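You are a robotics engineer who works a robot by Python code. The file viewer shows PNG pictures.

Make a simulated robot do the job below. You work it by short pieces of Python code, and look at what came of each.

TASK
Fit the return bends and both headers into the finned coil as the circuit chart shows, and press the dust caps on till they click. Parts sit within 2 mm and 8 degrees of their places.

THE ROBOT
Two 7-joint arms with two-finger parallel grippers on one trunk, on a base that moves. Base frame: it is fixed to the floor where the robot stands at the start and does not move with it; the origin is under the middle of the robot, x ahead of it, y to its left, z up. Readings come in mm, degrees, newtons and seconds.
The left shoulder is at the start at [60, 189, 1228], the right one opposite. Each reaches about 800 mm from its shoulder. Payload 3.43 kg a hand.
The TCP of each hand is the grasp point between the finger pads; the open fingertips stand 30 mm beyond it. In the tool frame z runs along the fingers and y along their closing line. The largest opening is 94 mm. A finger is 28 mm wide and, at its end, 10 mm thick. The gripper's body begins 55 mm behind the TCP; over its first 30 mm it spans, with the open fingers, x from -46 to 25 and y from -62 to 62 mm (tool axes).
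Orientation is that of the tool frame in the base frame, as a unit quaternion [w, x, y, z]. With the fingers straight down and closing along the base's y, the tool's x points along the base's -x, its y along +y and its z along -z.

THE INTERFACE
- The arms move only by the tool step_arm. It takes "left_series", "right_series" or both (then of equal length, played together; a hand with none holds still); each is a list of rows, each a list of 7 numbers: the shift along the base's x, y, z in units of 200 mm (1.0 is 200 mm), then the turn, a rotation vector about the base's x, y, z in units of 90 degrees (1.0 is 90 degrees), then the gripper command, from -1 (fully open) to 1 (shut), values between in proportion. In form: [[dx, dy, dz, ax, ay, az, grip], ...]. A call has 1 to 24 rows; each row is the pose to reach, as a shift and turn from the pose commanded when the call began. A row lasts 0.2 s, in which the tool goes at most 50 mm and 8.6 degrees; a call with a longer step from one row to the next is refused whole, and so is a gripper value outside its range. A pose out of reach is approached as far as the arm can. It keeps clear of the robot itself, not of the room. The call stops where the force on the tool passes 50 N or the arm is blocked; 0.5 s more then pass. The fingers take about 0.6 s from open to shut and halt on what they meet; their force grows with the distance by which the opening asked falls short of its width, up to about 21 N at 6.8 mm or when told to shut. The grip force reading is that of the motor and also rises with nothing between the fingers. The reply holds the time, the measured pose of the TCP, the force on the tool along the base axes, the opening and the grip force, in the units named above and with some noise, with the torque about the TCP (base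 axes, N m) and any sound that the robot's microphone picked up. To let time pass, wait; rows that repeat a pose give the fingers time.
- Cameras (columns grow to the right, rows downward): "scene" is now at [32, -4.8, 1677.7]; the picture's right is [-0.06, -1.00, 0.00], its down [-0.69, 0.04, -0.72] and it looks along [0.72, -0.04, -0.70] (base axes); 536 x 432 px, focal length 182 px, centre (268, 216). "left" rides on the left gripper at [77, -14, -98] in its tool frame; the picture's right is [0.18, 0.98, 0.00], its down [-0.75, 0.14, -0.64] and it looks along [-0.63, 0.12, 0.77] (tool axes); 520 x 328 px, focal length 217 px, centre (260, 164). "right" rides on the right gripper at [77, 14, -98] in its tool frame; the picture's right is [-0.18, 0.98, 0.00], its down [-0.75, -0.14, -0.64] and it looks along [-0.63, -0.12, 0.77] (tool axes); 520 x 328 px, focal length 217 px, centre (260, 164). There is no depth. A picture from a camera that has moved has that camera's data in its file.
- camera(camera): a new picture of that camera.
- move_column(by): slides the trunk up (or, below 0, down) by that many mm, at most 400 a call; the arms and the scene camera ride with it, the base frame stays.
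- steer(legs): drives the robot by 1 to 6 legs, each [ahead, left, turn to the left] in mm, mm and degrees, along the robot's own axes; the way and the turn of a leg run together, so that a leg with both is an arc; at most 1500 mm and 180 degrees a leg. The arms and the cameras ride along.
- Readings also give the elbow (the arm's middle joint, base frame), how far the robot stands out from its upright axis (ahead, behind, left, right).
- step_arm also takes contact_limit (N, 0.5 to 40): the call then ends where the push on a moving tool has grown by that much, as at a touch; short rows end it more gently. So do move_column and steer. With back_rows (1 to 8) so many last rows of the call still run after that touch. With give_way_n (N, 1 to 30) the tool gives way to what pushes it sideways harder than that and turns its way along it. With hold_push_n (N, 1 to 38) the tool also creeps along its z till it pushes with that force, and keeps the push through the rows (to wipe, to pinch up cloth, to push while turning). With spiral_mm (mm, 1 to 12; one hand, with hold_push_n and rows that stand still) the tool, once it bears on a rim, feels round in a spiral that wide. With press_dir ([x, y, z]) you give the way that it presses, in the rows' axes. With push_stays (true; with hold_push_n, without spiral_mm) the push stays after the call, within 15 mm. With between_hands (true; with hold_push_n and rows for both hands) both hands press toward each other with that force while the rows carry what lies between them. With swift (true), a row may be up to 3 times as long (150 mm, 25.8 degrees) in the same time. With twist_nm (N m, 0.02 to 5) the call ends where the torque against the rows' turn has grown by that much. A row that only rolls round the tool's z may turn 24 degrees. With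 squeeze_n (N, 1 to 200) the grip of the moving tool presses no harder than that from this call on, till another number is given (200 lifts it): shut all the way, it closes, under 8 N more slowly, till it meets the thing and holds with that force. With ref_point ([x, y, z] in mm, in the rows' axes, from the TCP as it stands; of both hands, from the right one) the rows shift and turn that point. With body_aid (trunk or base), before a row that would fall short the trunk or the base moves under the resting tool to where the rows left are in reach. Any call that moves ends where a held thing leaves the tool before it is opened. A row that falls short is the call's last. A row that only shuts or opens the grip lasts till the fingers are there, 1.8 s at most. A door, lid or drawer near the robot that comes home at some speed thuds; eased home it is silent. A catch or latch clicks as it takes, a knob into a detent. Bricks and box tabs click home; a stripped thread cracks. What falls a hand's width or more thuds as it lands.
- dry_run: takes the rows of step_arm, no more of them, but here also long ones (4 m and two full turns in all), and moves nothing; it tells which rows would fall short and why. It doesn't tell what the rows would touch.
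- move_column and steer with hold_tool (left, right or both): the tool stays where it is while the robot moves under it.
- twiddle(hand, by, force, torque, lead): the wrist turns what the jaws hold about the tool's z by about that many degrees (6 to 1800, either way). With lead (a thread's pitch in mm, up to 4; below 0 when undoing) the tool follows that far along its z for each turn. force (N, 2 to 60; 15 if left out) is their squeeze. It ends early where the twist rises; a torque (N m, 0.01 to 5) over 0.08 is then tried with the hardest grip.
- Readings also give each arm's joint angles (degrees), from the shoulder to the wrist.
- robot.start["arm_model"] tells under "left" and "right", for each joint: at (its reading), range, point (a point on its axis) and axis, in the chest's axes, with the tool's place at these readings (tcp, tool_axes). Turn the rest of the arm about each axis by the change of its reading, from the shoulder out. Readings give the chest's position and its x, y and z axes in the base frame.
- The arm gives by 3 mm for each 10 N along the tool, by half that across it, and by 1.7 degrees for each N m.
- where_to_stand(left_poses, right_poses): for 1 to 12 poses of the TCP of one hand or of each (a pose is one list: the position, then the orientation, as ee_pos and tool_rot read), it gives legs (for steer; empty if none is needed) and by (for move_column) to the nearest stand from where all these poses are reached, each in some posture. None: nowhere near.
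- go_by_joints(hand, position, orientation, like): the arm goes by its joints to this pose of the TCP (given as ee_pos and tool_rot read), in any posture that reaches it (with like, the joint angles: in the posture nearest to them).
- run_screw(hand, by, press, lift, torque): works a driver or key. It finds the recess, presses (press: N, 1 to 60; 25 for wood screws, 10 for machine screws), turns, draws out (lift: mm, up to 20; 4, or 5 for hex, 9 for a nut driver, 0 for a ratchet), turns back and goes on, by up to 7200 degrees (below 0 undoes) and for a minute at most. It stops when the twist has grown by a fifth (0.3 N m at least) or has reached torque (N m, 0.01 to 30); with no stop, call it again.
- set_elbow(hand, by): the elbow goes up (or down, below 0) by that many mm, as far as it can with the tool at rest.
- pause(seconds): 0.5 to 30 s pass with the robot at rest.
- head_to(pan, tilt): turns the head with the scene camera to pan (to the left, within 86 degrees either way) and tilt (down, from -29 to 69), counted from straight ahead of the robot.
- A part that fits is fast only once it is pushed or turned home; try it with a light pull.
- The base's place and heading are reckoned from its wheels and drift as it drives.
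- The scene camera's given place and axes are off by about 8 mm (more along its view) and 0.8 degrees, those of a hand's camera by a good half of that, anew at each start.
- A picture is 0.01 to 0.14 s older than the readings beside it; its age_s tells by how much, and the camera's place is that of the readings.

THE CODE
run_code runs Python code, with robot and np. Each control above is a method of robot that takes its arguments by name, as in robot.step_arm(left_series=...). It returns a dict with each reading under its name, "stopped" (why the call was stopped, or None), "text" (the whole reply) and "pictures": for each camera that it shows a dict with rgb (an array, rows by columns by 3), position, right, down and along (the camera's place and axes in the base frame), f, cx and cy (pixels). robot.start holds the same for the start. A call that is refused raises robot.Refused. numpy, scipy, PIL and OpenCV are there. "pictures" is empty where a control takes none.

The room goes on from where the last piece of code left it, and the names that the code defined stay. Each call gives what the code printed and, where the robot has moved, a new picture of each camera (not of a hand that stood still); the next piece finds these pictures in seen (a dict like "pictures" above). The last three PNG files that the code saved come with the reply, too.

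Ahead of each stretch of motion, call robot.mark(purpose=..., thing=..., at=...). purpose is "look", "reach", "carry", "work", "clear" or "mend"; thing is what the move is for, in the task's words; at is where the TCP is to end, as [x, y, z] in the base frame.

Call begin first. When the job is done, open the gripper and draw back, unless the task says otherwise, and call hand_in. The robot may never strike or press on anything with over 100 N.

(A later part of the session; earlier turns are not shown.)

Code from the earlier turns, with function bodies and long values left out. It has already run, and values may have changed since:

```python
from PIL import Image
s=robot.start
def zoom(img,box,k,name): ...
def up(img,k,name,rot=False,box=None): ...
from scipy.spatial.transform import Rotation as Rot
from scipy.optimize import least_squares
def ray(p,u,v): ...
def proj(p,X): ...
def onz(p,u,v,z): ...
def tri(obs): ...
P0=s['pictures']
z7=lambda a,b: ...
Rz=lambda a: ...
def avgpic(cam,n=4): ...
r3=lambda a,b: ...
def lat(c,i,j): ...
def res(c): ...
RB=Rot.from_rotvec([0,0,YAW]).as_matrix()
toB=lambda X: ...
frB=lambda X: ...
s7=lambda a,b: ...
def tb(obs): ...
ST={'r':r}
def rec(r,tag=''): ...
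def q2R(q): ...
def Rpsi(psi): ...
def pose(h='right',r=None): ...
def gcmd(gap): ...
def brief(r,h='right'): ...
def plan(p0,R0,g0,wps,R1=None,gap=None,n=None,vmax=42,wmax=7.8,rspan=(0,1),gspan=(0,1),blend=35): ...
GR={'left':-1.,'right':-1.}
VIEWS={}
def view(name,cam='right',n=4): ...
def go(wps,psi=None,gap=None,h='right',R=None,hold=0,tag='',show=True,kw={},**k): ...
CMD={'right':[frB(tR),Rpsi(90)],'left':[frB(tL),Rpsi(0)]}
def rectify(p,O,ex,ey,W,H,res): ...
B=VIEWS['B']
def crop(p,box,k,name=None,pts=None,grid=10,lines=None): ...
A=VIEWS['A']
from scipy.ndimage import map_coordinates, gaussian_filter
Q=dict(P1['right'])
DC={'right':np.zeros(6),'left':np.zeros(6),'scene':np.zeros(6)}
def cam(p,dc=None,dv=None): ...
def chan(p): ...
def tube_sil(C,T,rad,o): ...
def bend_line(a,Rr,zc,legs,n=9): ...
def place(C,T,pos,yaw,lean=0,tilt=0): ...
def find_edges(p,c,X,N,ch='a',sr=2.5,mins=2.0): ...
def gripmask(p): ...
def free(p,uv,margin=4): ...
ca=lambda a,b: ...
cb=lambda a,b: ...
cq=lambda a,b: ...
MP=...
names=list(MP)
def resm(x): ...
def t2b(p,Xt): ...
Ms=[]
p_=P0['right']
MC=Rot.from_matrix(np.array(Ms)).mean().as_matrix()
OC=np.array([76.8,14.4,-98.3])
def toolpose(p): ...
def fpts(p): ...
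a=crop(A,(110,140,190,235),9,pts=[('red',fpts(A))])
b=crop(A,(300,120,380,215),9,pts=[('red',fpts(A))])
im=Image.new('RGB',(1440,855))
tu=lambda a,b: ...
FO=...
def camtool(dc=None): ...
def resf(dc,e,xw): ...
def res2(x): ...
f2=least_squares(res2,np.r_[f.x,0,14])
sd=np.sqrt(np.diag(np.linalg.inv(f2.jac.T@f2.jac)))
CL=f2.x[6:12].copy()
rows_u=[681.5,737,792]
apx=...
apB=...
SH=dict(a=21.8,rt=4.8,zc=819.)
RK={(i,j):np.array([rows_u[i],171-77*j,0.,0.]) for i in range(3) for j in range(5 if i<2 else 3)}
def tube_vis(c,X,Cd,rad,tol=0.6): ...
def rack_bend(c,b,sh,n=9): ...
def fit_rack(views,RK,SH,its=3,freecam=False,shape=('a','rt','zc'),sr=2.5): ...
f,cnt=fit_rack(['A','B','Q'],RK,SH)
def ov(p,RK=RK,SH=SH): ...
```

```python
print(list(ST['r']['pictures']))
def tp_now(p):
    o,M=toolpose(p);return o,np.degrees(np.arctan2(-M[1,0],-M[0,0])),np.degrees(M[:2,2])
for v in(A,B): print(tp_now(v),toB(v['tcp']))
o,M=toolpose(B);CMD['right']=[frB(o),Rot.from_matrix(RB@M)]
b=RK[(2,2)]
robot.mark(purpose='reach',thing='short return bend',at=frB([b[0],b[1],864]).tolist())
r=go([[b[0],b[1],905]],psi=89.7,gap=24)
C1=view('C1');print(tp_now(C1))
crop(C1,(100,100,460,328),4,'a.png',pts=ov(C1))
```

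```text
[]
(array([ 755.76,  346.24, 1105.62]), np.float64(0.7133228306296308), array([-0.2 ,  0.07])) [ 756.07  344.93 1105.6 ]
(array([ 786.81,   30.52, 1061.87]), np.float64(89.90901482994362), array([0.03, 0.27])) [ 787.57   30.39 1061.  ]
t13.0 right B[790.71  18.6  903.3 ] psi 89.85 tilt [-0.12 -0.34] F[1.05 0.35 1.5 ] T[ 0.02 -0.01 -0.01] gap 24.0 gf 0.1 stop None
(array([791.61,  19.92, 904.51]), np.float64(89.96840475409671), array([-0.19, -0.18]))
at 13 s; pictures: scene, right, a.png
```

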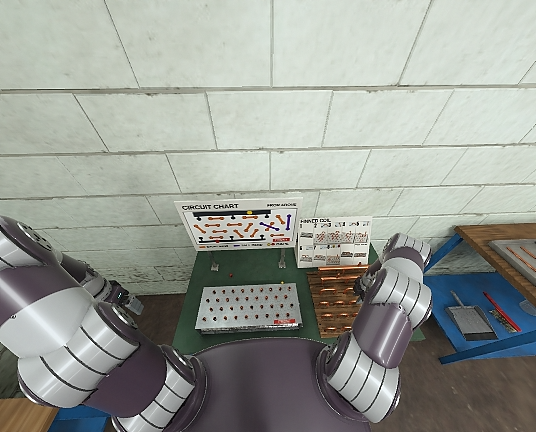

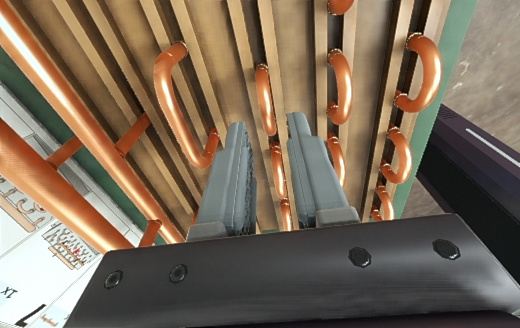

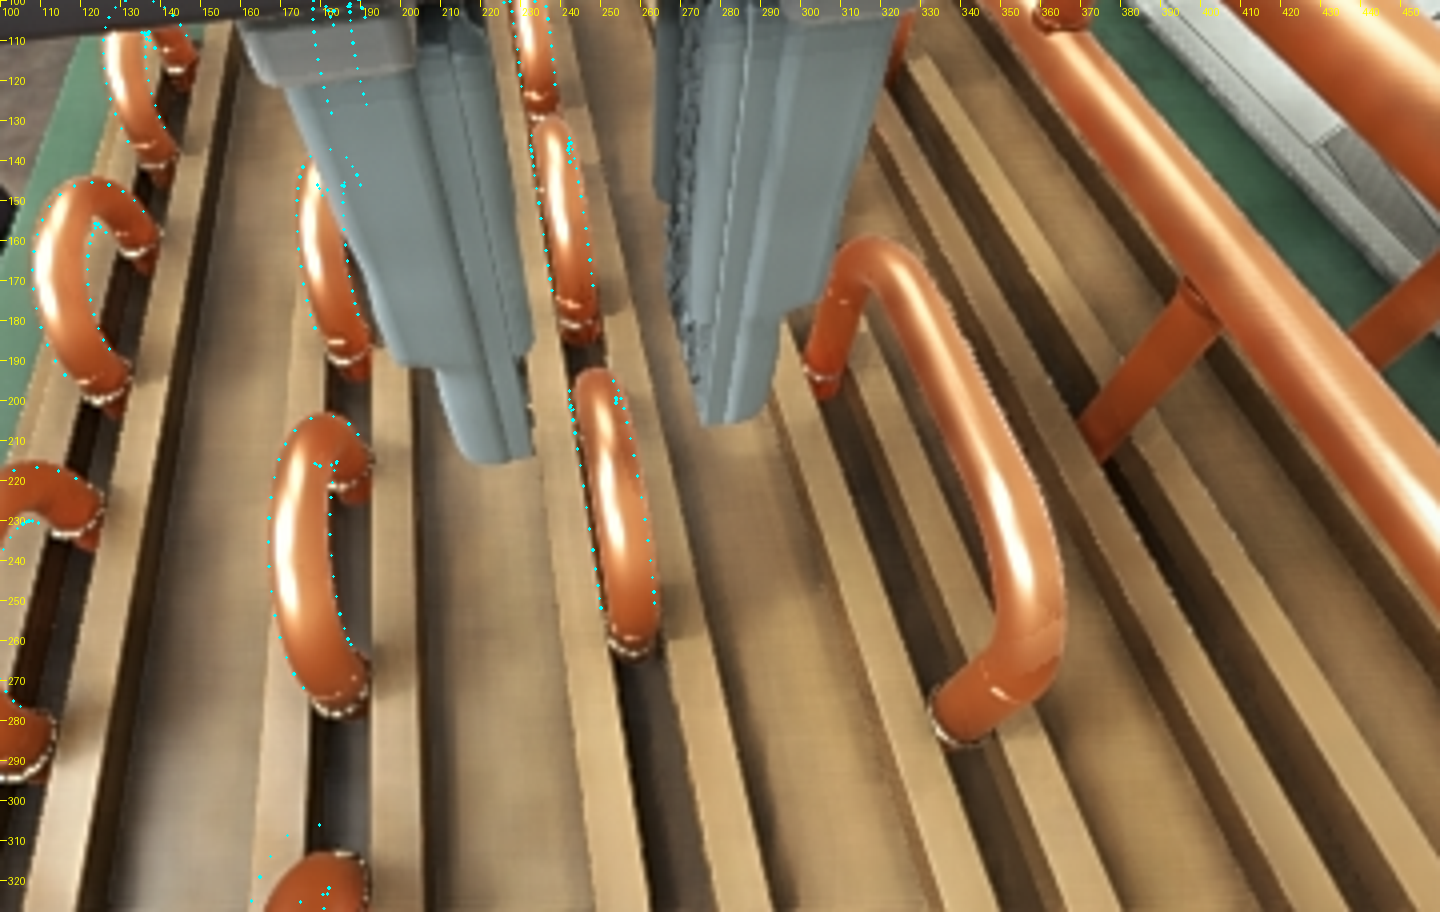

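```python
sub={k:RK[k].copy() for k in RK if k[1] in(1,2)};sh=dict(SH)
f,cnt=fit_rack(['C1'],sub,sh,shape=('rt',),sr=3)
print(sh)
for k in sub: print(k,sub[k],RK[k],cnt[k])
f,cnt=fit_rack(['A','B','Q','C1'],RK,SH)
print(SH)
for k in RK: print(k,RK[k])
```

```text
{'a': np.float64(21.574564266344645), 'rt': np.float64(4.884982395976465), 'zc': np.float64(825.7905147221978)}
(0, 1) [680.71  96.94  -1.72  -2.39] [680.91  94.4   -0.9    0.44] [('C1', 36)]
(0, 2) [679.98  19.72  -1.99  -0.59] [681.3   17.74  -0.48  -3.16] [('C1', 36)]
(1, 1) [736.93  94.17  -0.15  -3.1 ] [735.42  94.99  -0.21   2.93] [('C1', 10)]
(1, 2) [735.97  18.53  -0.46  -0.88] [736.14  18.39  -0.85  -0.64] [('C1', 29)]
(2, 1) [791.3   97.84   0.33  -0.76] [791.14  93.93  -0.77  -0.51] [('C1', 27)]
(2, 2) [790.85  19.28   0.14  -0.21] [790.46  18.36  -0.5   -0.11] [('C1', 30)]
{'a': np.float64(21.290982935346946), 'rt': np.float64(4.942927464705704), 'zc': np.float64(826.9145967702561)}
(0, 0) [681.94 171.28  -0.57  -2.71]
(0, 1) [681.12  95.46  -0.65  -1.58]
(0, 2) [680.44  19.09  -1.28  -0.67]
(0, 3) [681.5 -60.   -0.    0. ]
(0, 4) [ 681.5 -137.    -0.     0. ]
(1, 0) [736.41 170.98   0.67   0.74]
(1, 1) [735.66  95.24  -0.07   1.42]
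(1, 2) [735.86  18.17  -0.4    0.06]
(1, 3) [733.61 -54.62  -1.55   3.31]
(1, 4) [ 737. -137.    0.   -0.]
(2, 0) [791.2  170.38   0.93   0.93]
(2, 1) [791.1   94.17   0.02  -0.19]
(2, 2) [790.7   18.    -0.09  -0.07]
at 13 s; pictures: none, as the robot has not moved
```

```python
def grasp(wps,psi=None,h='right',gap=None,R=None,kw={},**k):
    p0,R0=CMD[h];R1=R if R is not None else (Rpsi(psi) if psi is not None else R0)
    rows=plan(p0,R0,GR[h],wps,R1,gap,**k)
    rows+=[rows[-1],rows[-1][:6]+[1.]]
    r=rec(robot.step_arm(**{h+'_series':rows},**kw));GR[h]=1.
    CMD[h]=[frB(np.array(wps[-1],float)),R1] if not r['stopped'] else list(pose(h))
    brief(r,h);return r
r=grasp([[790.3,18.0,864]],psi=89.7)
G1=view('G1');print(tp_now(G1))
crop(G1,(170,100,330,280),6,'a.png',pts=ov(G1))
```

```text
t14.6 right B[789.61  18.44 862.3 ] psi 89.85 tilt [-0.21 -0.27] F[-0.33  0.54  0.6 ] T[ 0.01 -0.01 -0.01] gap 9.0 gf 20.6 stop None left_mean force: [-0.07, -0.08, -0.27] right_mean force: [-0.11, -0.16, -0.03]
(array([790.51,  19.1 , 863.27]), np.float64(90.00957794240466), array([-0.35, -0.26]))
at 15 s; pictures: scene, right, a.png
```

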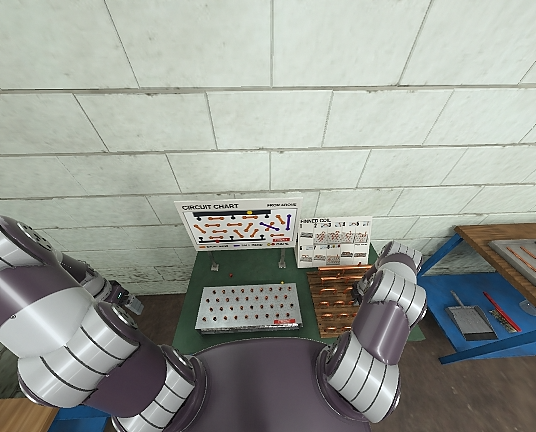

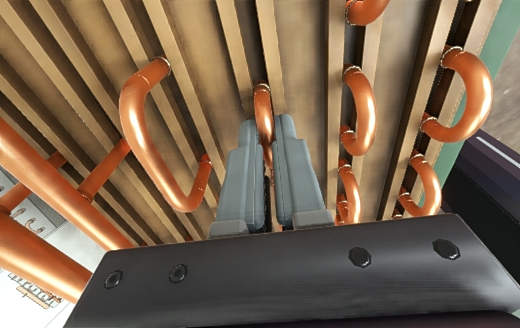

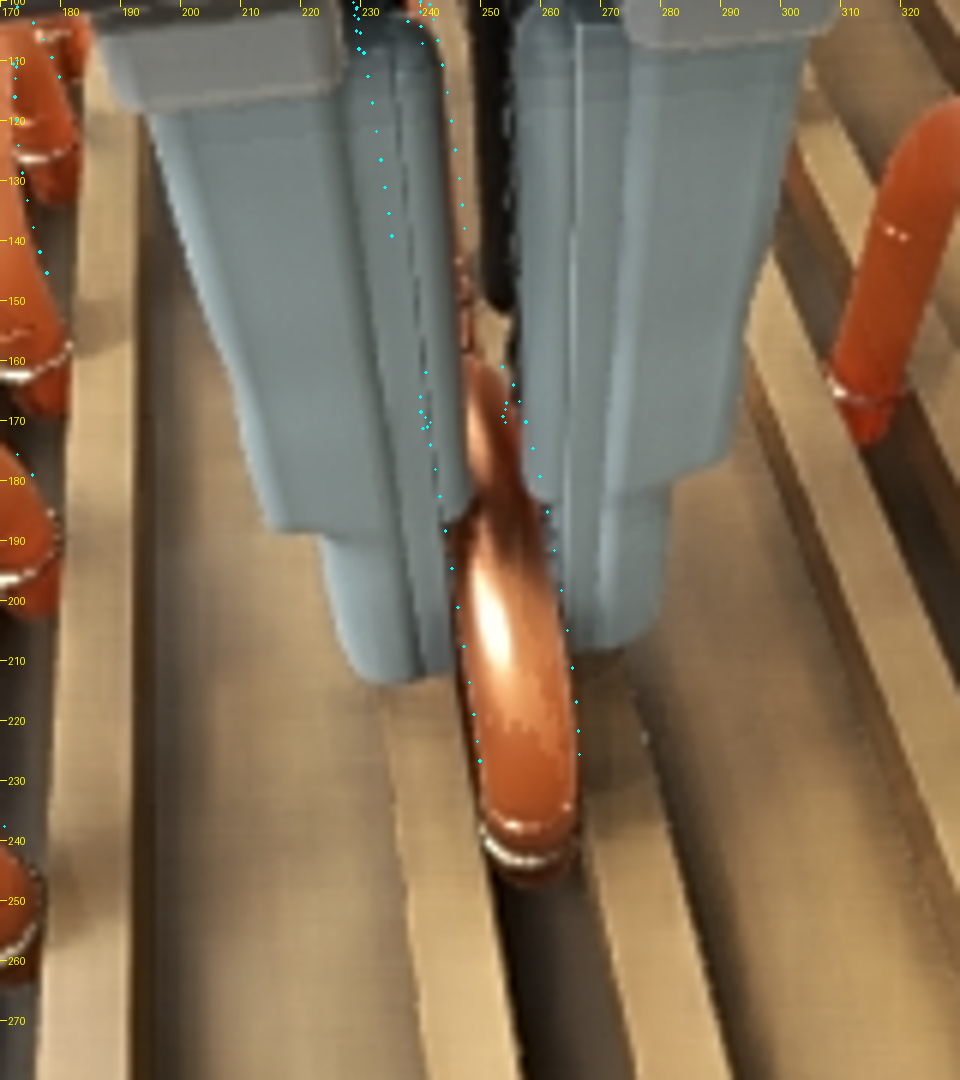

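```python
def hole(i,j): return lat(CL,i,j)
def target(k1,k2,pref=90):
    a,b=hole(*k1),hole(*k2);d=a-b;psi=np.degrees(np.arctan2(d[1],d[0]))
    psi=(psi-pref+90)%180-90+pref
    return (a+b)/2,psi
T,ps=target((0,1),(0,2));print(T,ps)
robot.mark(purpose='carry',thing='short return bend',at=frB([T[0],T[1],972]).tolist())
r=go([[790.3,18,940],[800,230,1020],[T[0],T[1]-20,1020],[T[0],T[1],1002]],psi=ps,blend=[60,80,20])
H1=view('H1');print(tp_now(H1))
def circ(C,R,n=24):
    t=np.arange(n)*2*np.pi/n;N=np.stack([np.cos(t),np.sin(t),0*t],1);return C+R*N,N
def ovh(p,R=8,n=16):
    c=cam(p);P=[]
    for i in range(4):
        for j in range(9):
            X=circ(hole(i,j),R,n)[0]
            if ((X-c['position'])@c['along']).min()>20: P.append(proj(c,X))
    return [('cyan',np.concatenate(P))]
crop(H1,(60,90,400,328),4,'a.png',pts=ovh(H1))
```

```text
[835.8  628.83 933.98] 89.696219807028
t20.1 right B[ 836.78  629.02 1000.9 ] psi 89.94 tilt [-0.14 -0.18] F[ 0.76  0.7  -0.4 ] T[-0.03 -0.01 -0.01] gap 9.0 gf 21.5 stop None
(array([ 838.11,  629.05, 1000.64]), np.float64(89.86952041171676), array([ 0.04, -0.13]))
at 20 s; pictures: scene, right, a.png
```

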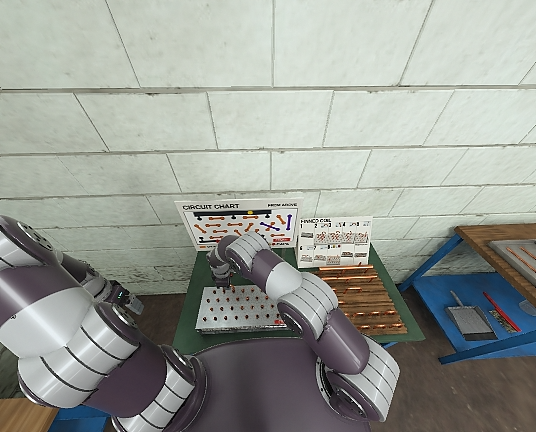

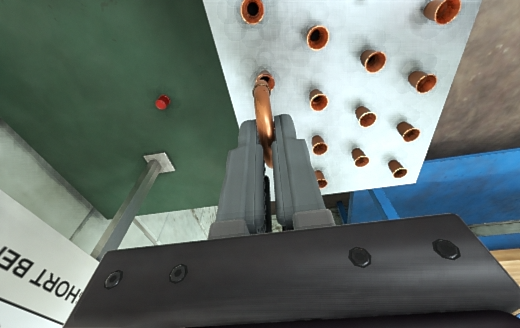

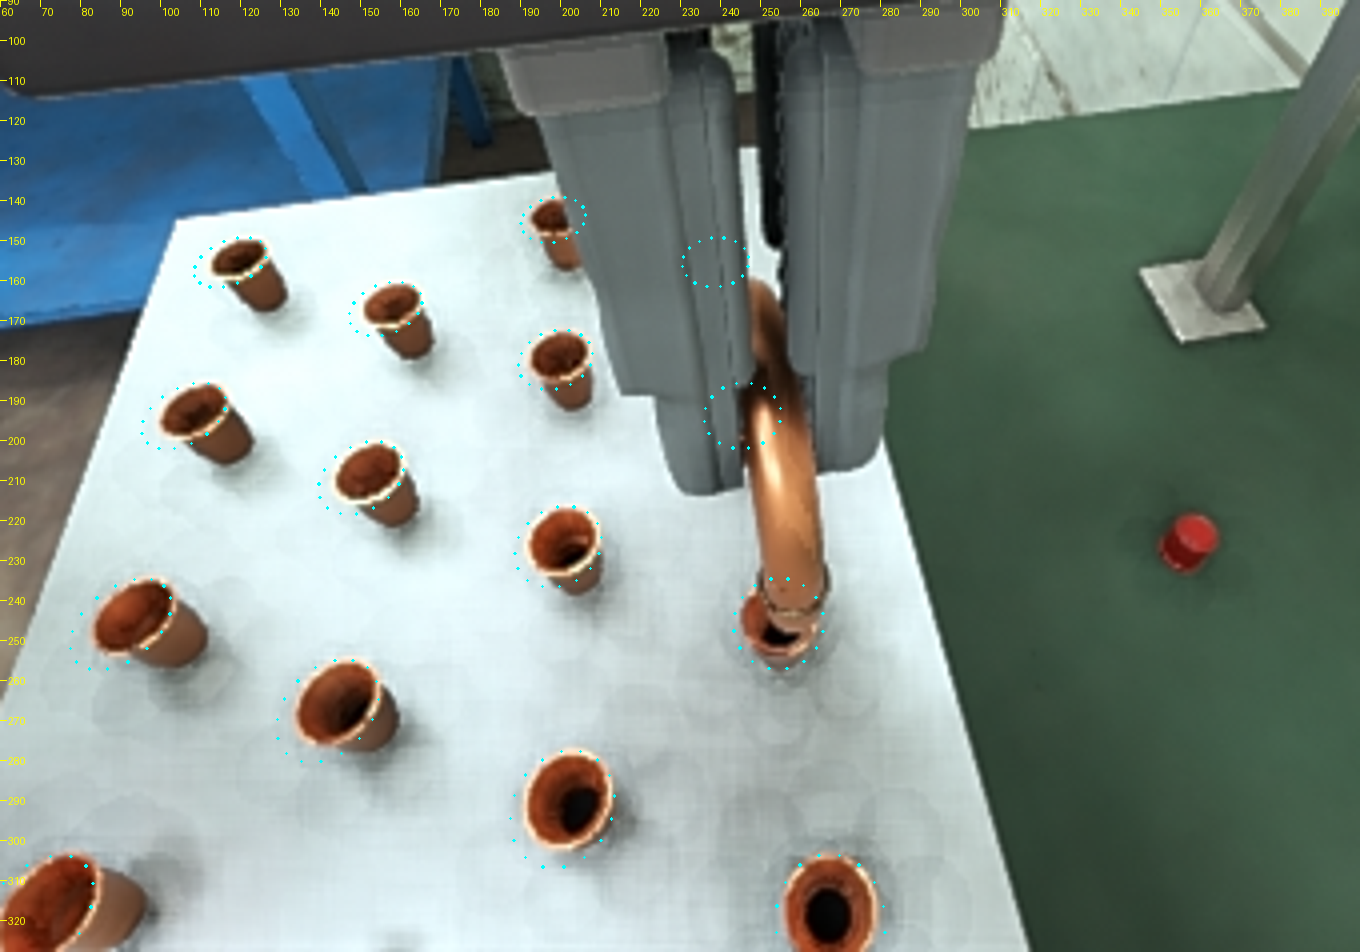

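```python
HOFF={}
def meas_holes(p,Rin=6.0,skip=(),init=None,minfrac=0.6,sr0=3.5):
    c=cam(p);out={};chan(p);p['nL']=-gaussian_filter(p['Lm'],0.3)
    for i in range(4):
        for j in range(9):
            if (i,j) in skip: continue
            C=hole(i,j)+(0 if init is None else init)
            if (C-c['position'])@c['along']<30: continue
            uv=proj(c,C)
            if not(8<uv[0]<512 and 8<uv[1]<320) or not free(p,uv[None],12)[0]: continue
            d=C-c['position'];
            if -d[2]/np.linalg.norm(d)<0.5: continue
            scale=p['f']/((C-c['position'])@c['along'])
            # coarse search
            best=None;Xo,N=circ(0*C,1,24)
            gs=np.arange(-sr0,sr0+.01,0.5);G=np.stack([*np.meshgrid(gs,gs),0*np.meshgrid(gs,gs)[0]],-1).reshape(-1,1,3)
            def smp(R): 
                q=proj(c,C+G+R*N[None]);return map_coordinates(p['Lm'],[q[...,1]-.5,q[...,0]-.5],order=1,mode='nearest')
            sc=np.minimum(smp(Rin+0.6)-smp(Rin-1.0),35).mean(1);x=np.r_[G[np.argmax(sc),0,:2],Rin]
            for it in range(3):
                X,N=circ(C+[x[0],x[1],0],x[2],32)
                e,nn,ok,g=find_edges(p,c,X,N,'nL',sr=1.25,mins=6);ok&=free(p,e)
                if ok.sum()<8: break
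                f=least_squares(lambda y:((proj(c,circ(C+[y[0],y[1],0],y[2],32)[0][ok])-e[ok])*nn[ok]).sum(1)/0.2,x,loss='soft_l1');x=f.x
            if ok.mean()>=minfrac: out[(i,j)]=(proj(c,C+[x[0],x[1],0]),x+np.r_[(0,0) if init is None else init[:2],0],ok.mean(),np.median(np.abs(f.fun))*0.2)
    return out
HM={}
for vn in('A','Q','H1'):
    HM[vn]=meas_holes(VIEWS[vn])
    print(vn)
    for k,v in HM[vn].items(): print('  ',k,v[1],round(v[2],2),round(v[3],2))
```

```text
A
   (0, 2) [0.63 1.81 6.22] 0.88 0.18
   (0, 3) [0.27 0.82 6.17] 0.94 0.16
   (0, 4) [0.18 0.82 5.96] 0.91 0.18
   (0, 6) [-0.16  0.2   5.9 ] 0.91 0.16
   (0, 7) [-0.07  0.02  5.86] 1.0 0.19
   (0, 8) [-0.24 -0.02  5.77] 1.0 0.11
   (1, 3) [0.2  0.84 6.02] 0.94 0.2
   (1, 4) [0.28 0.78 6.06] 0.94 0.16
   (1, 5) [0.2  0.79 5.97] 1.0 0.13
   (1, 6) [0.19 0.66 5.88] 1.0 0.18
   (1, 7) [0.23 0.58 5.78] 1.0 0.17
   (1, 8) [0.32 0.12 5.79] 1.0 0.1
   (2, 3) [0.41 0.91 6.03] 1.0 0.14
   (2, 4) [0.37 0.65 6.02] 1.0 0.19
   (2, 5) [0.37 0.76 6.01] 1.0 0.17
   (2, 6) [0.33 0.5  5.98] 1.0 0.14
   (2, 7) [0.18 0.28 5.96] 1.0 0.16
   (2, 8) [0.14 0.19 5.99] 1.0 0.22
   (3, 6) [0.42 0.58 5.93] 1.0 0.07
   (3, 7) [0.36 0.48 5.95] 1.0 0.1
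   (3, 8) [0.46 0.36 6.12] 0.97 0.14
Q
   (0, 7) [-0.11  0.67  6.39] 0.84 0.14
   (0, 8) [0.17 0.19 5.87] 0.88 0.12
   (1, 4) [0.23 1.16 6.05] 0.88 0.17
   (1, 8) [-0.27  0.44  6.  ] 0.91 0.13
   (2, 4) [0.24 0.93 6.23] 0.88 0.15
   (2, 5) [0.08 0.86 5.96] 0.72 0.22
   (2, 7) [-0.63  0.63  6.24] 1.0 0.19
   (2, 8) [-0.36  0.28  6.  ] 1.0 0.12
   (3, 5) [0.12 0.62 6.19] 0.84 0.18
   (3, 6) [-0.11  0.3   6.13] 0.97 0.25
   (3, 8) [-0.13  0.39  6.04] 1.0 0.17
H1
   (0, 2) [-0.59  1.37  5.67] 0.66 0.32
   (0, 3) [0.07 1.07 6.27] 0.72 0.09
   (1, 1) [0.79 1.07 5.94] 1.0 0.11
   (1, 2) [0.79 1.09 6.02] 1.0 0.1
   (1, 3) [0.76 1.13 6.1 ] 1.0 0.1
   (2, 0) [1.21 1.08 5.96] 1.0 0.15
   (2, 1) [1.22 0.99 6.  ] 1.0 0.11
   (2, 2) [1.23 1.1  6.06] 1.0 0.11
   (3, 0) [1.53 1.14 5.8 ] 1.0 0.14
   (3, 1) [1.65 0.96 6.03] 1.0 0.12
   (3, 2) [1.76 0.98 6.13] 1.0 0.11
at 20 s; pictures: none, as the robot has not moved
```

```python
del HM['H1'][(0,2)]
XP=f2.x[16:-2].reshape(-1,3).copy();FE=f2.x[-2:].copy()
def bundle(verbose=True):
    global CL,XP,FE
    vs=sorted(set(HM)|{'A','B','Q'});nv=len(vs)
    x0=np.r_[DC['right'],CL,FE,XP.ravel(),np.concatenate([VIEWS[v].get('dv',np.zeros(6)) for v in vs])]
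    n0=14+XP.size
    def rs(x):
        dc=x[:6];cl=x[6:12];X=x[14:n0].reshape(-1,3);dv=x[n0:].reshape(-1,6)
        cs={v:cam(VIEWS[v],dc,d) for v,d in zip(vs,dv)};o=[]
        for n,Xi in zip(names,X):
            for v,uv in MP[n].items(): o+=list((proj(cs[v],Xi)-uv)/0.4)
        for v,ob in HM.items():
            if ob: o+=list(((proj(cs[v],np.array([lat(cl,*k) for k in ob]))-np.array([m[0] for m in ob.values()]))/0.17).ravel())
        o+=list(dc/[4,4,8,.4,.4,.4])
        for v,d in zip(vs,dv): o+=list(d/([2,2,.7,.08,.08,.2] if v=='Q' else [.5,.5,.5,.08,.08,.08]))
        o+=list((X[2:11,2]-X[2:11,2].mean())/0.2)
        o+=list(resf(dc,*x[12:14])/0.5)+[(x[13]-14)/1]
        return np.array(o)
    f=least_squares(rs,x0,loss='soft_l1');x=f.x;sd=np.sqrt(np.diag(np.linalg.inv(f.jac.T@f.jac)))
    DC['right']=x[:6].copy();CL=x[6:12].copy();FE=x[12:14].copy();XP=x[14:n0].reshape(-1,3).copy()
    for v,d in zip(vs,x[n0:].reshape(-1,6)): VIEWS[v]['dv']=d.copy()
    print('dc',x[:6],sd[:6],camtool()['position']);print('coil',CL,np.degrees(CL[3]).round(2),sd[6:12],'rms',np.std(f.fun).round(2),FE)
    if verbose:
        for v in vs: print(v,VIEWS[v]['dv'])
bundle()
for v in HM:
    c=cam(VIEWS[v]);print(v,[(k,np.round((onz(c,*m[0],CL[2])-hole(*k))[:2],1).tolist()) for k,m in HM[v].items()])
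def tool(p):
    """tool pose in the bench frame, as the view's fit has it"""
    c=cam(p);ct=camtool();M=np.stack([c['right'],c['down'],c['along']],1)@np.stack([ct['right'],ct['down'],ct['along']],1).T
    return c['position']-M@ct['position'],M
print(tool(H1)[0],tool(G1)[0])
def held_model(x,a=21.9,legs=(-1,),n=12,R=None):
    C,T=bend_line(a,R or a,0,list(legs),n);C=C*[1,1,-1];T=T*[1,1,-1]
    return place(C,T,x[:3],x[3],x[4],x[5])
ct=camtool();C,T=held_model([0,0,863.3-826,0,0,0]);X,N=tube_sil(C,T,5,ct['position'])
X2=np.concatenate([circ(np.array([21.9,0,z]),R)[0] for z,R in((40,5.8),(53,5))])
crop(H1,(225,150,285,265),10,'a.png',pts=[('cyan',proj(ct,X)),('lime',proj(ct,X2))])
crop(H1,(235,220,280,265),22,'b.png')
```

```text
dc [-5.15 -3.96 10.02  0.49 -0.18  0.24] [0.25 0.32 0.85 0.09 0.09 0.1 ] [ 74.41   8.71 -88.08]
coil [778.52 532.55 931.47  -0.    44.02  38.09] -0.28 [0.45 0.54 1.08 0.   0.12 0.1 ] rms 0.61 [ 0.94 13.56]
A [-0.07 -0.15 -0.07 -0.03 -0.02  0.02]
B [ 0.03  0.02 -0.43 -0.01  0.04 -0.08]
H1 [0.01 0.16 0.32 0.02 0.03 0.02]
Q [ 0.47 -0.35  0.28 -0.05  0.03  0.04]
A [((0, 2), [0.3, 0.5]), ((0, 3), [0.0, -0.2]), ((0, 4), [-0.0, -0.0]), ((0, 6), [-0.2, -0.3]), ((0, 7), [-0.1, -0.2]), ((0, 8), [-0.2, -0.1]), ((1, 3), [-0.2, -0.2]), ((1, 4), [-0.0, -0.1]), ((1, 5), [-0.0, 0.1]), ((1, 6), [0.0, 0.1]), ((1, 7), [0.1, 0.2]), ((1, 8), [0.3, -0.1]), ((2, 3), [-0.1, 0.0]), ((2, 4), [-0.0, -0.1]), ((2, 5), [0.0, 0.1]), ((2, 6), [0.1, 0.0]), ((2, 7), [-0.0, -0.0]), ((2, 8), [0.0, -0.0]), ((3, 6), [-0.0, 0.1]), ((3, 7), [-0.0, 0.1]), ((3, 8), [0.1, 0.0])]
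Q [((0, 7), [-0.0, 0.2]), ((0, 8), [0.4, -0.0]), ((1, 4), [0.0, 0.0]), ((1, 8), [-0.0, 0.1]), ((2, 4), [0.1, 0.1]), ((2, 5), [0.1, 0.1]), ((2, 7), [-0.4, 0.2]), ((2, 8), [-0.0, -0.1]), ((3, 5), [-0.0, -0.0]), ((3, 6), [-0.2, -0.3]), ((3, 8), [0.0, -0.1])]
H1 [((0, 3), [-0.1, -0.1]), ((1, 1), [0.0, 0.1]), ((1, 2), [0.0, 0.1]), ((1, 3), [0.0, 0.0]), ((2, 0), [0.0, 0.0]), ((2, 1), [0.0, -0.0]), ((2, 2), [-0.0, 0.0]), ((3, 0), [-0.0, -0.0]), ((3, 1), [0.0, -0.1]), ((3, 2), [0.0, -0.1])]
[ 838.06  629.24 1000.98] [790.51  19.1  863.27]
at 20 s; pictures: a.png, b.png
```

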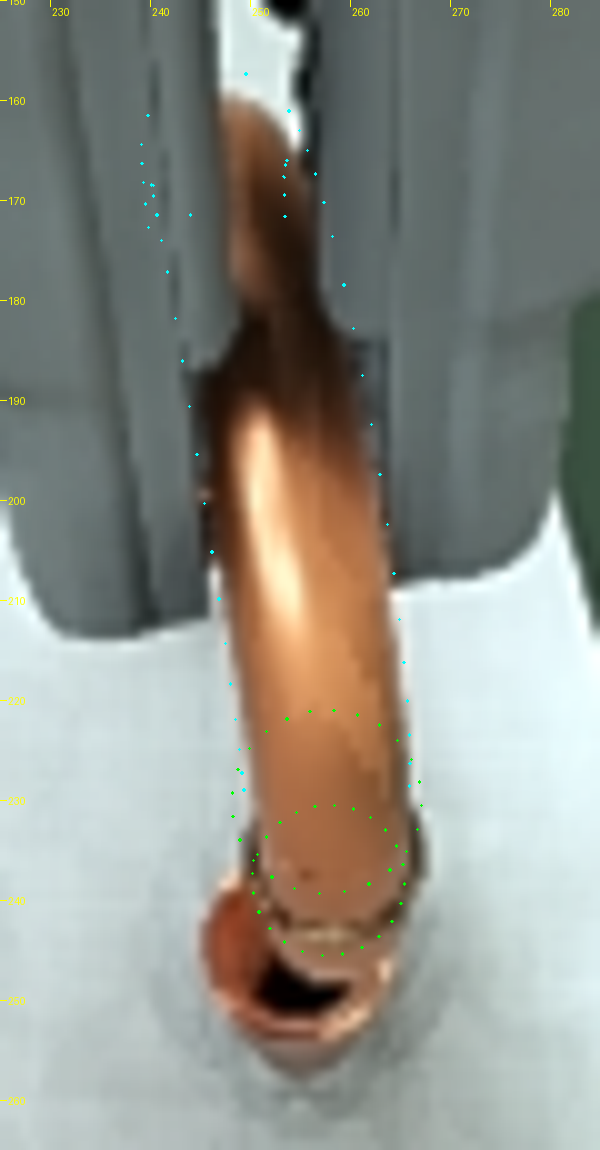

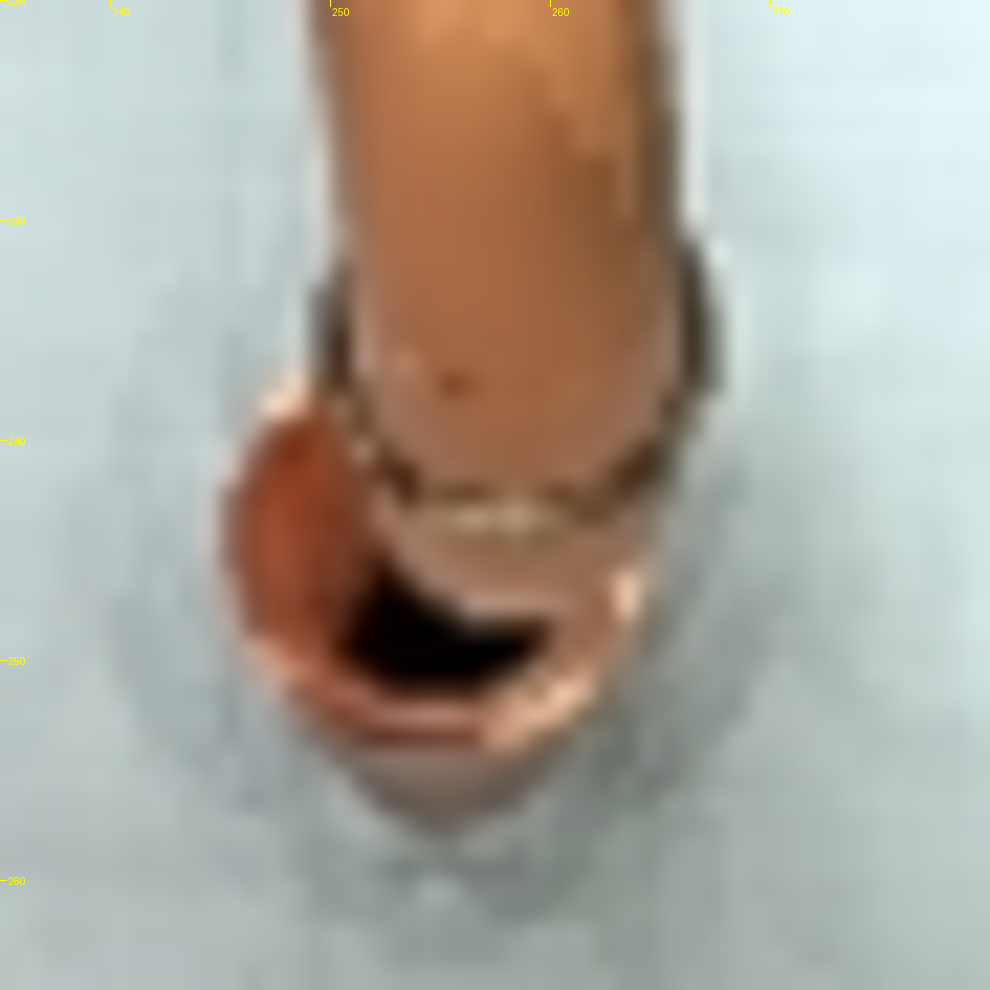

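```python
SH['a']=22.
SH['legs']=[]
f,cnt=fit_rack(['A','B','Q','C1','G1'],RK,SH,shape=('rt','zc'),its=4,sr=2.5)
print(SH,np.median(np.abs(f.fun))*.3)
for k in RK: print(k,RK[k],cnt[k])
for vn in('C1','G1'):
    sub={k:RK[k].copy() for k in RK if k[1] in(1,2)};sh=dict(SH)
    f,cnt=fit_rack([vn],sub,sh,shape=('rt','zc'),sr=2)
    print(vn,sh,[(k,sub[k].round(1).tolist()) for k in sub])
print(XP[2:11,2].mean(),XP[12])
crop(G1,(0,100,420,328),4,'a.png',pts=ov(G1))
```

```text
{'a': 22.0, 'rt': np.float64(4.845931594619573), 'zc': np.float64(825.1540062427758), 'legs': []} 0.3432822631800335
(0, 0) [681.77 171.3   -0.16  -2.49] [('A', 29), ('B', 16), ('Q', 25), ('C1', 15)]
(0, 1) [681.22  94.74  -0.26  -1.77] [('A', 24), ('B', 24), ('Q', 22), ('C1', 34), ('G1', 29)]
(0, 2) [680.51  18.82  -0.62  -0.67] [('A', 23), ('B', 25), ('Q', 19), ('C1', 36), ('G1', 33)]
(0, 3) [681.5 -60.    0.   -0. ] []
(0, 4) [ 681.5 -137.     0.     0. ] []
(1, 0) [736.24 170.56   1.12   0.45] [('A', 26), ('Q', 21)]
(1, 1) [735.49  94.98   0.6    1.1 ] [('A', 28), ('B', 23), ('Q', 19), ('C1', 10), ('G1', 17)]
(1, 2) [735.97  17.7    0.5   -0.63] [('A', 24), ('B', 27), ('Q', 20), ('C1', 29), ('G1', 29)]
(1, 3) [733.86 -56.23  -1.63   3.81] [('A', 21), ('Q', 13)]
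(1, 4) [ 737. -137.    0.    0.] []
(2, 0) [791.   170.33   1.34   0.81] [('A', 25), ('B', 24), ('C1', 13)]
(2, 1) [790.84  93.78   0.1    0.37] [('A', 24), ('B', 29), ('Q', 27), ('C1', 27)]
(2, 2) [790.61  17.97   0.11   0.23] [('A', 22), ('B', 33), ('Q', 25), ('C1', 30), ('G1', 8)]
C1 {'a': 22.0, 'rt': np.float64(4.907527808304832), 'zc': np.float64(823.8733160920125), 'legs': []} [((0, 1), [680.6, 97.1, -1.1, -2.8]), ((0, 2), [679.9, 20.0, -1.2, -1.6]), ((1, 1), [736.7, 95.4, -0.0, -2.8]), ((1, 2), [735.8, 18.9, -0.1, -0.5]), ((2, 1), [791.2, 98.9, 0.6, -1.0]), ((2, 2), [790.9, 19.8, 0.2, -0.3])]
G1 {'a': 22.0, 'rt': np.float64(4.703140053156258), 'zc': np.float64(824.3495544339333), 'legs': []} [((0, 1), [680.7, 95.1, -0.7, -2.0]), ((0, 2), [679.7, 19.1, -0.5, -0.3]), ((1, 1), [735.6, 94.5, 0.4, -0.5]), ((1, 2), [735.7, 18.3, 0.1, -1.5]), ((2, 1), [790.8, 93.8, 0.0, -0.0]), ((2, 2), [790.8, 16.5, 0.0, -0.4])]
816.9708743626799 [709.29 208.   808.06]
at 20 s; pictures: a.png
```

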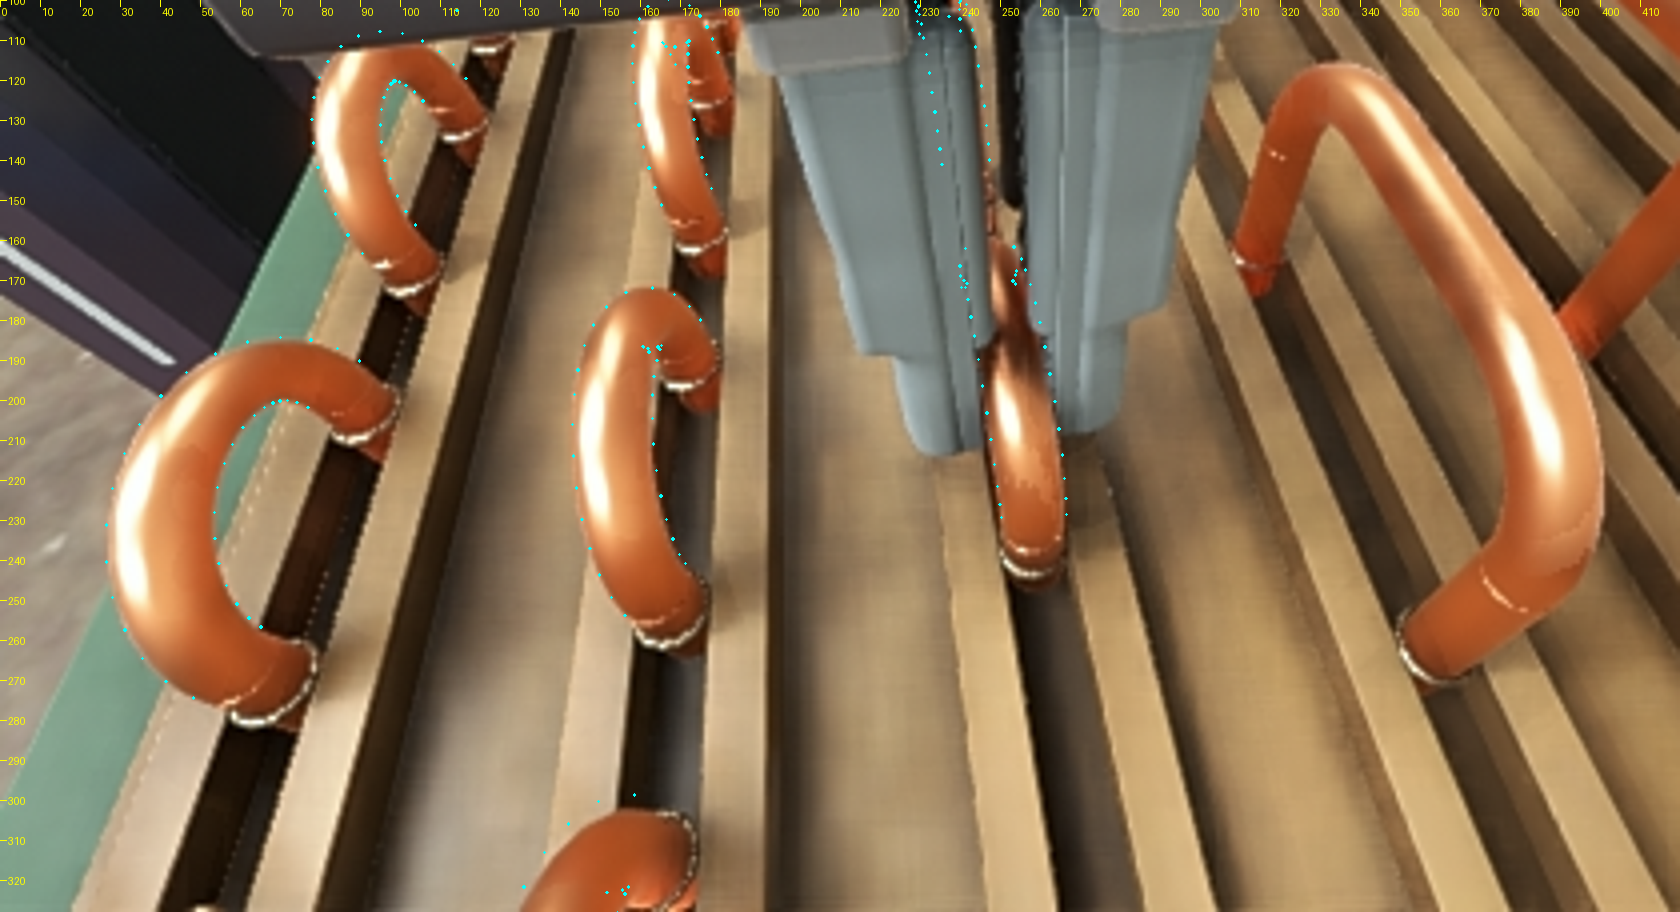

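```python
ct=camtool()
for z in(53,55,57): print('tip',z,onz(ct,*tu(258.3,247.9),z)-[4.76,0,0])
for z in(41,43,45): print('ring',z,onz(ct,*tu(257.9,243.4),z)-[5.4,0,0])
# ring heights from the rack views
g4=lambda a,b:tu(a/4,100+b/4);c4=lambda a,b:tu(100+a/4,100+b/4)
print(tri([(cam(G1),*g4(665,644)),(cam(C1),*c4(337,714)),(cam(B),*cb(496,1245))]))
def nudge(dB,dpsi=0,h='right',n=None,gap=None,hold=0,kw={},**k):
    p0,R0=CMD[h]
    return go([toB(p0)+np.asarray(dB,float)],R=Rot.from_rotvec([0,0,np.radians(dpsi)])*R0,h=h,n=n,gap=gap,hold=hold,kw=kw,**k)
def align_err(p,k1,k2,xt,yt,zt):
    o,M=tool(p);T=(hole(*k1)+hole(*k2))/2;cur=o+M@[xt,yt,zt]
    psi=np.degrees(np.arctan2(-M[1,0],-M[0,0]));_,ps=target(k1,k2,psi)
    return T-cur,ps-psi,np.degrees(M[:2,2])
e,dps,tl=align_err(H1,(0,1),(0,2),1.1,-0.3,55);print(e,dps,tl)
r=nudge([e[0],e[1],e[2]+3],dps)
H2=view('H2');HM['H2']=meas_holes(H2,skip=[(0,1),(0,2)],sr0=2)
def fitview(p,hm):
    ks=list(hm);X=np.array([hole(*k) for k in ks]);U=np.array([hm[k][0] for k in ks])
    f=least_squares(lambda d:np.r_[((proj(cam(p,None,d),X)-U)/0.15).ravel(),d/[1,1,1,.08,.08,.1]],np.zeros(6),loss='soft_l1')
    p['dv']=f.x;return f.x,len(ks),round(np.std(f.fun[:-6])*.15,2)
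print(fitview(H2,HM['H2']),align_err(H2,(0,1),(0,2),1.1,-0.3,55))
crop(H2,(215,190,300,270),12,'a.png',pts=ovh(H2,6.0,24))
```

```text
tip 53 [23.56  0.91 53.  ]
tip 55 [22.91  0.8  55.  ]
tip 57 [22.26  0.69 57.  ]
ring 41 [24.23  1.32 41.  ]
ring 43 [23.54  1.21 43.  ]
ring 45 [22.84  1.09 45.  ]
(array([735.3 ,  -9.57, 819.41]), [array([ 0.1, -0.2]), array([ 0.7, -0.7]), array([-0.4,  0.5])])
[ -2.22   3.27 -14.51] -0.16526737675869185 [ 0.01 -0.11]
t21.0 right B[835.36 632.79 989.  ] psi 89.85 tilt [ 0.02 -0.16] F[-0.32 -0.39 -0.7 ] T[-0.02  0.03 -0.02] gap 9.0 gf 21.0 stop None
(array([ 1.22, -0.82,  0.37,  0.02,  0.01, -0.08]), 9, np.float64(0.06)) (array([ 0.68,  0.41, -3.12]), np.float64(-0.12307752554849571), array([ 0.02, -0.22]))
at 21 s; pictures: scene, right, a.png
```

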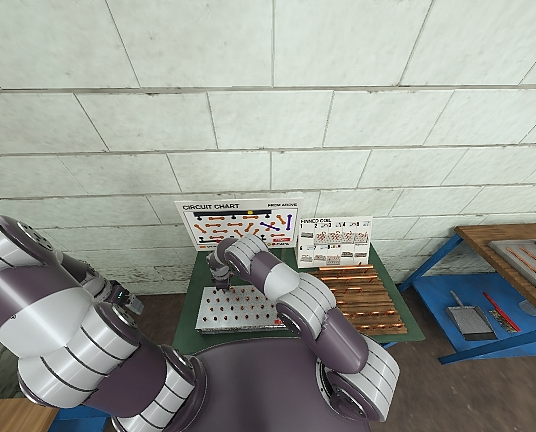

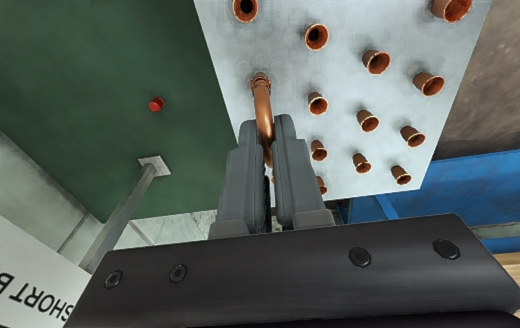

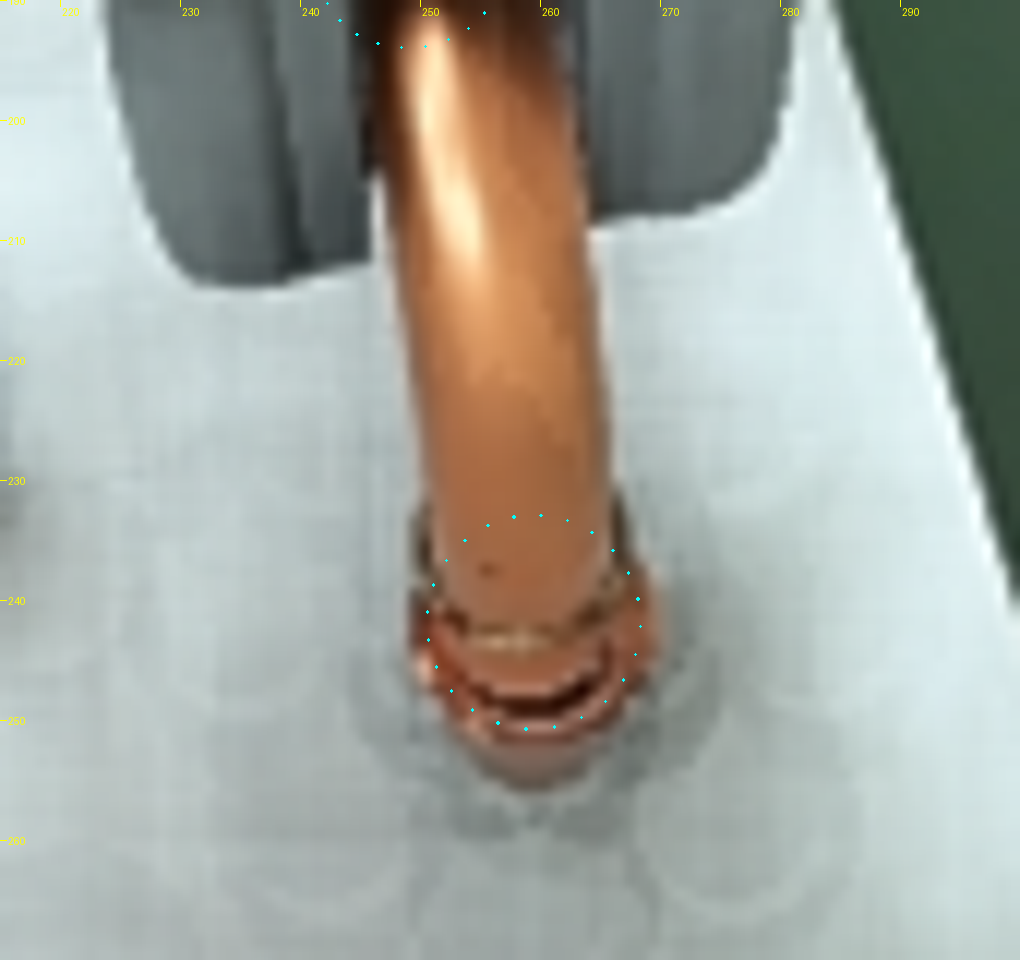

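```python
def push(dB,steps,limit,h='right',hold=0,extra={}):
    """dB: lateral correction made in the first row; steps: depths (mm) of the rows"""
    p0,R0=CMD[h];rows=[[*(frB([dB[0],dB[1],-d])/200),0,0,0,GR[h]] for d in steps]
    rows=[[float(x) for x in q] for q in rows];rows+=[rows[-1]]*hold
    r=rec(robot.step_arm(**{h+'_series':rows},contact_limit=limit,**extra))
    CMD[h]=[p0+frB([dB[0],dB[1],-steps[-1]]),R0] if not r['stopped'] else [pose(h)[0],R0]
    brief(r,h);return r
robot.mark(purpose='work',thing='short return bend',at=frB([*toB(CMD['right'][0])[:2],974]).tolist())
r=push([0.5,0.4],np.arange(1,19,2.),10)
print(r['text'])
def look(name,skip=(),sr0=3):
    p=view(name);hm=meas_holes(p,skip=set(skip)|FILLED,sr0=sr0);HM[name]=hm
    print('view',fitview(p,hm),'tool',tool(p)[0]);return p
FILLED=set()
H3=look('H3',[(0,1),(0,2)]);print(align_err(H3,(0,1),(0,2),1.0,-0.1,55))
crop(H3,(215,150,300,270),9,'a.png',pts=ovh(H3,6.0,24))
```

```text
t23.4 right B[835.43 632.5  979.  ] psi 89.85 tilt [ 0.02 -0.16] F[ 0.94 -0.91  1.  ] T[-0.   -0.07  0.01] gap 9.0 gf 21.0 stop stopped in row 9 (right hand): the force on the tool changed by as much as was asked; the commanded pose now lies on the row's line, as far along as the tool got stopped in row 9 (right hand): the force on the tool changed by as much as was asked; the commanded pose now lies on the row's line, as far along as the tool got
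t: 23.4
left_ee_pos: [896.8, 741.8, 1150.7]
left_tool_rot: [0.001, 0.116, 0.993, 0.0]
left_ft_force: [0.4, -1.0, 0.1]
left_ft_torque: [-0.02, -0.03, -0.01]
left_finger_gap: 93.8
left_grasp_force: 0.0
left_joint angles: [50.8, 20.2, 14.9, 115.7, 0.1, 29.0, -51.4]
left_elbow: [765.5, 642.6, 1578.3]
right_ee_pos: [960.0, 420.0, 979.0]
right_tool_rot: [-0.001, -0.618, 0.786, -0.001]
right_ft_force: [0.7, -1.1, 1.0]
right_ft_torque: [-0.02, -0.07, 0.01]
right_finger_gap: 9.0
right_grasp_force: 21.0
right_joint angles: [-44.4, 62.3, 16.5, 66.5, -0.2, 34.6, -44.5]
right_elbow: [805.3, 323.6, 1389.1]
right joints allow a turn about the tool's z of: [210.0, -120.0]
trunk travel left (down, up): [-890.0, 100.0]
robot x, y, heading: [527.7, 360.6, -12.7]
stands out: [462.0, 251.0, 514.0, 279.0]
chest position: [530.0, 363.3, 1319.0]
chest axes: [[0.9752, -0.2212, -0.0013], [0.2212, 0.9752, -0.0017], [0.0016, 0.0013, 1.0]]
head pan, tilt: [-3.2, 44.0]
stopped in row 9 (right hand): the force on the tool changed by as much as was asked; the commanded pose now lies on the row's line, as far along as the tool got
view (array([ 0.15,  0.06, -0.52,  0.02, -0.  , -0.08]), 9, np.float64(0.07)) tool [836.02 632.77 978.52]
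(array([ 0.03, -0.28,  7.94]), np.float64(-0.09372398373804458), array([-0.01, -0.19]))
at 23 s; pictures: scene, right, a.png
```

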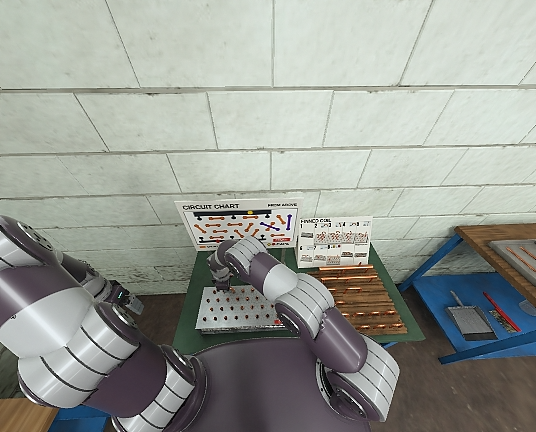

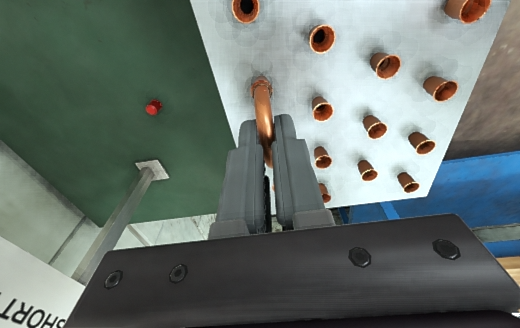

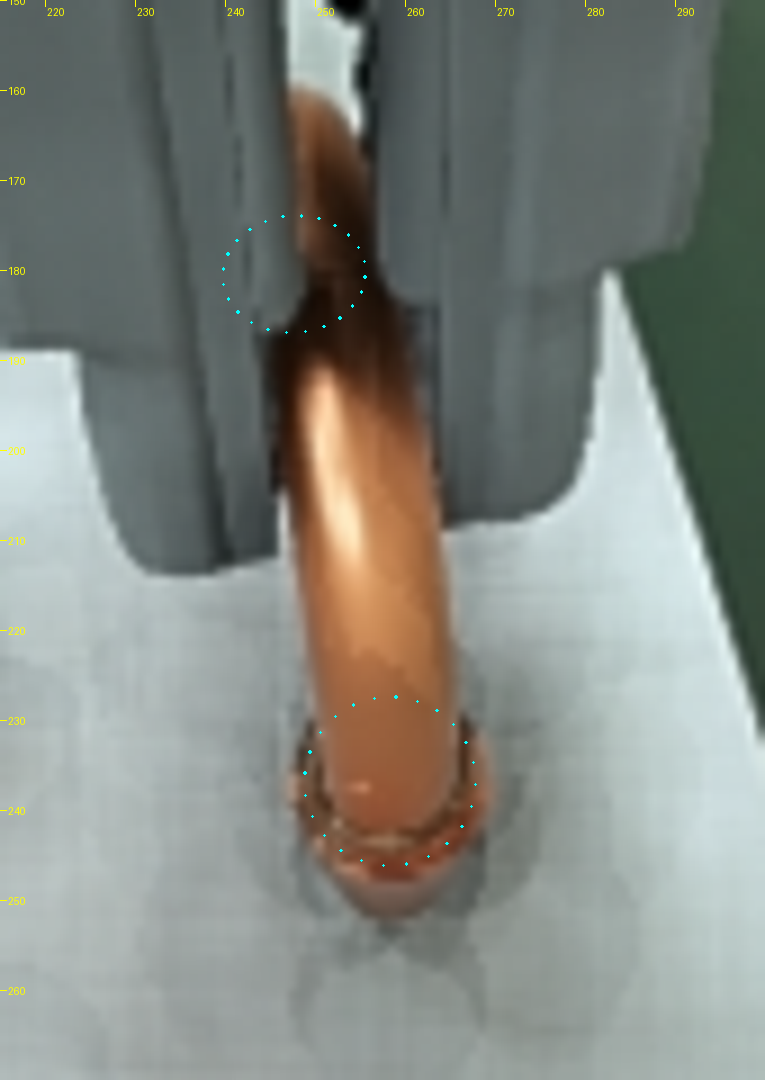

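```python
def press(F,n=6,h='right',extra={}):
    r=rec(robot.step_arm(**{h+'_series':[[0,0,0,0,0,0,GR[h]]]*n},hold_push_n=F,**extra))
    CMD[h]=[pose(h)[0],CMD[h][1]];brief(r,h);return r
r=press(20,7)
print(r['text'].split('head pan')[1])
H4=look('H4',[(0,1),(0,2)]);print(align_err(H4,(0,1),(0,2),1.0,-0.1,55))
crop(H4,(215,150,300,270),9,'a.png',pts=ovh(H4,6.0,24))
```

```text
t24.9 right B[835.35 632.38 977.1 ] psi 89.78 tilt [ 0.27 -0.21] F[-0.01 -3.4  18.2 ] T[-0.06  0.03  0.  ] gap 9.0 gf 20.6 stop None left_mean force: [-0.13, -0.12, 0.06] right_mean force: [-0.87, -3.07, 17.27]
, tilt: [-3.2, 44.0]
view (array([-0.11, -0.55, -0.17,  0.01, -0.02, -0.05]), 9, np.float64(0.05)) tool [836.44 633.11 977.11]
(array([-0.58, -0.68,  9.35]), np.float64(-0.13704666228474593), array([ 0.19, -0.12]))
at 25 s; pictures: scene, a.png
```

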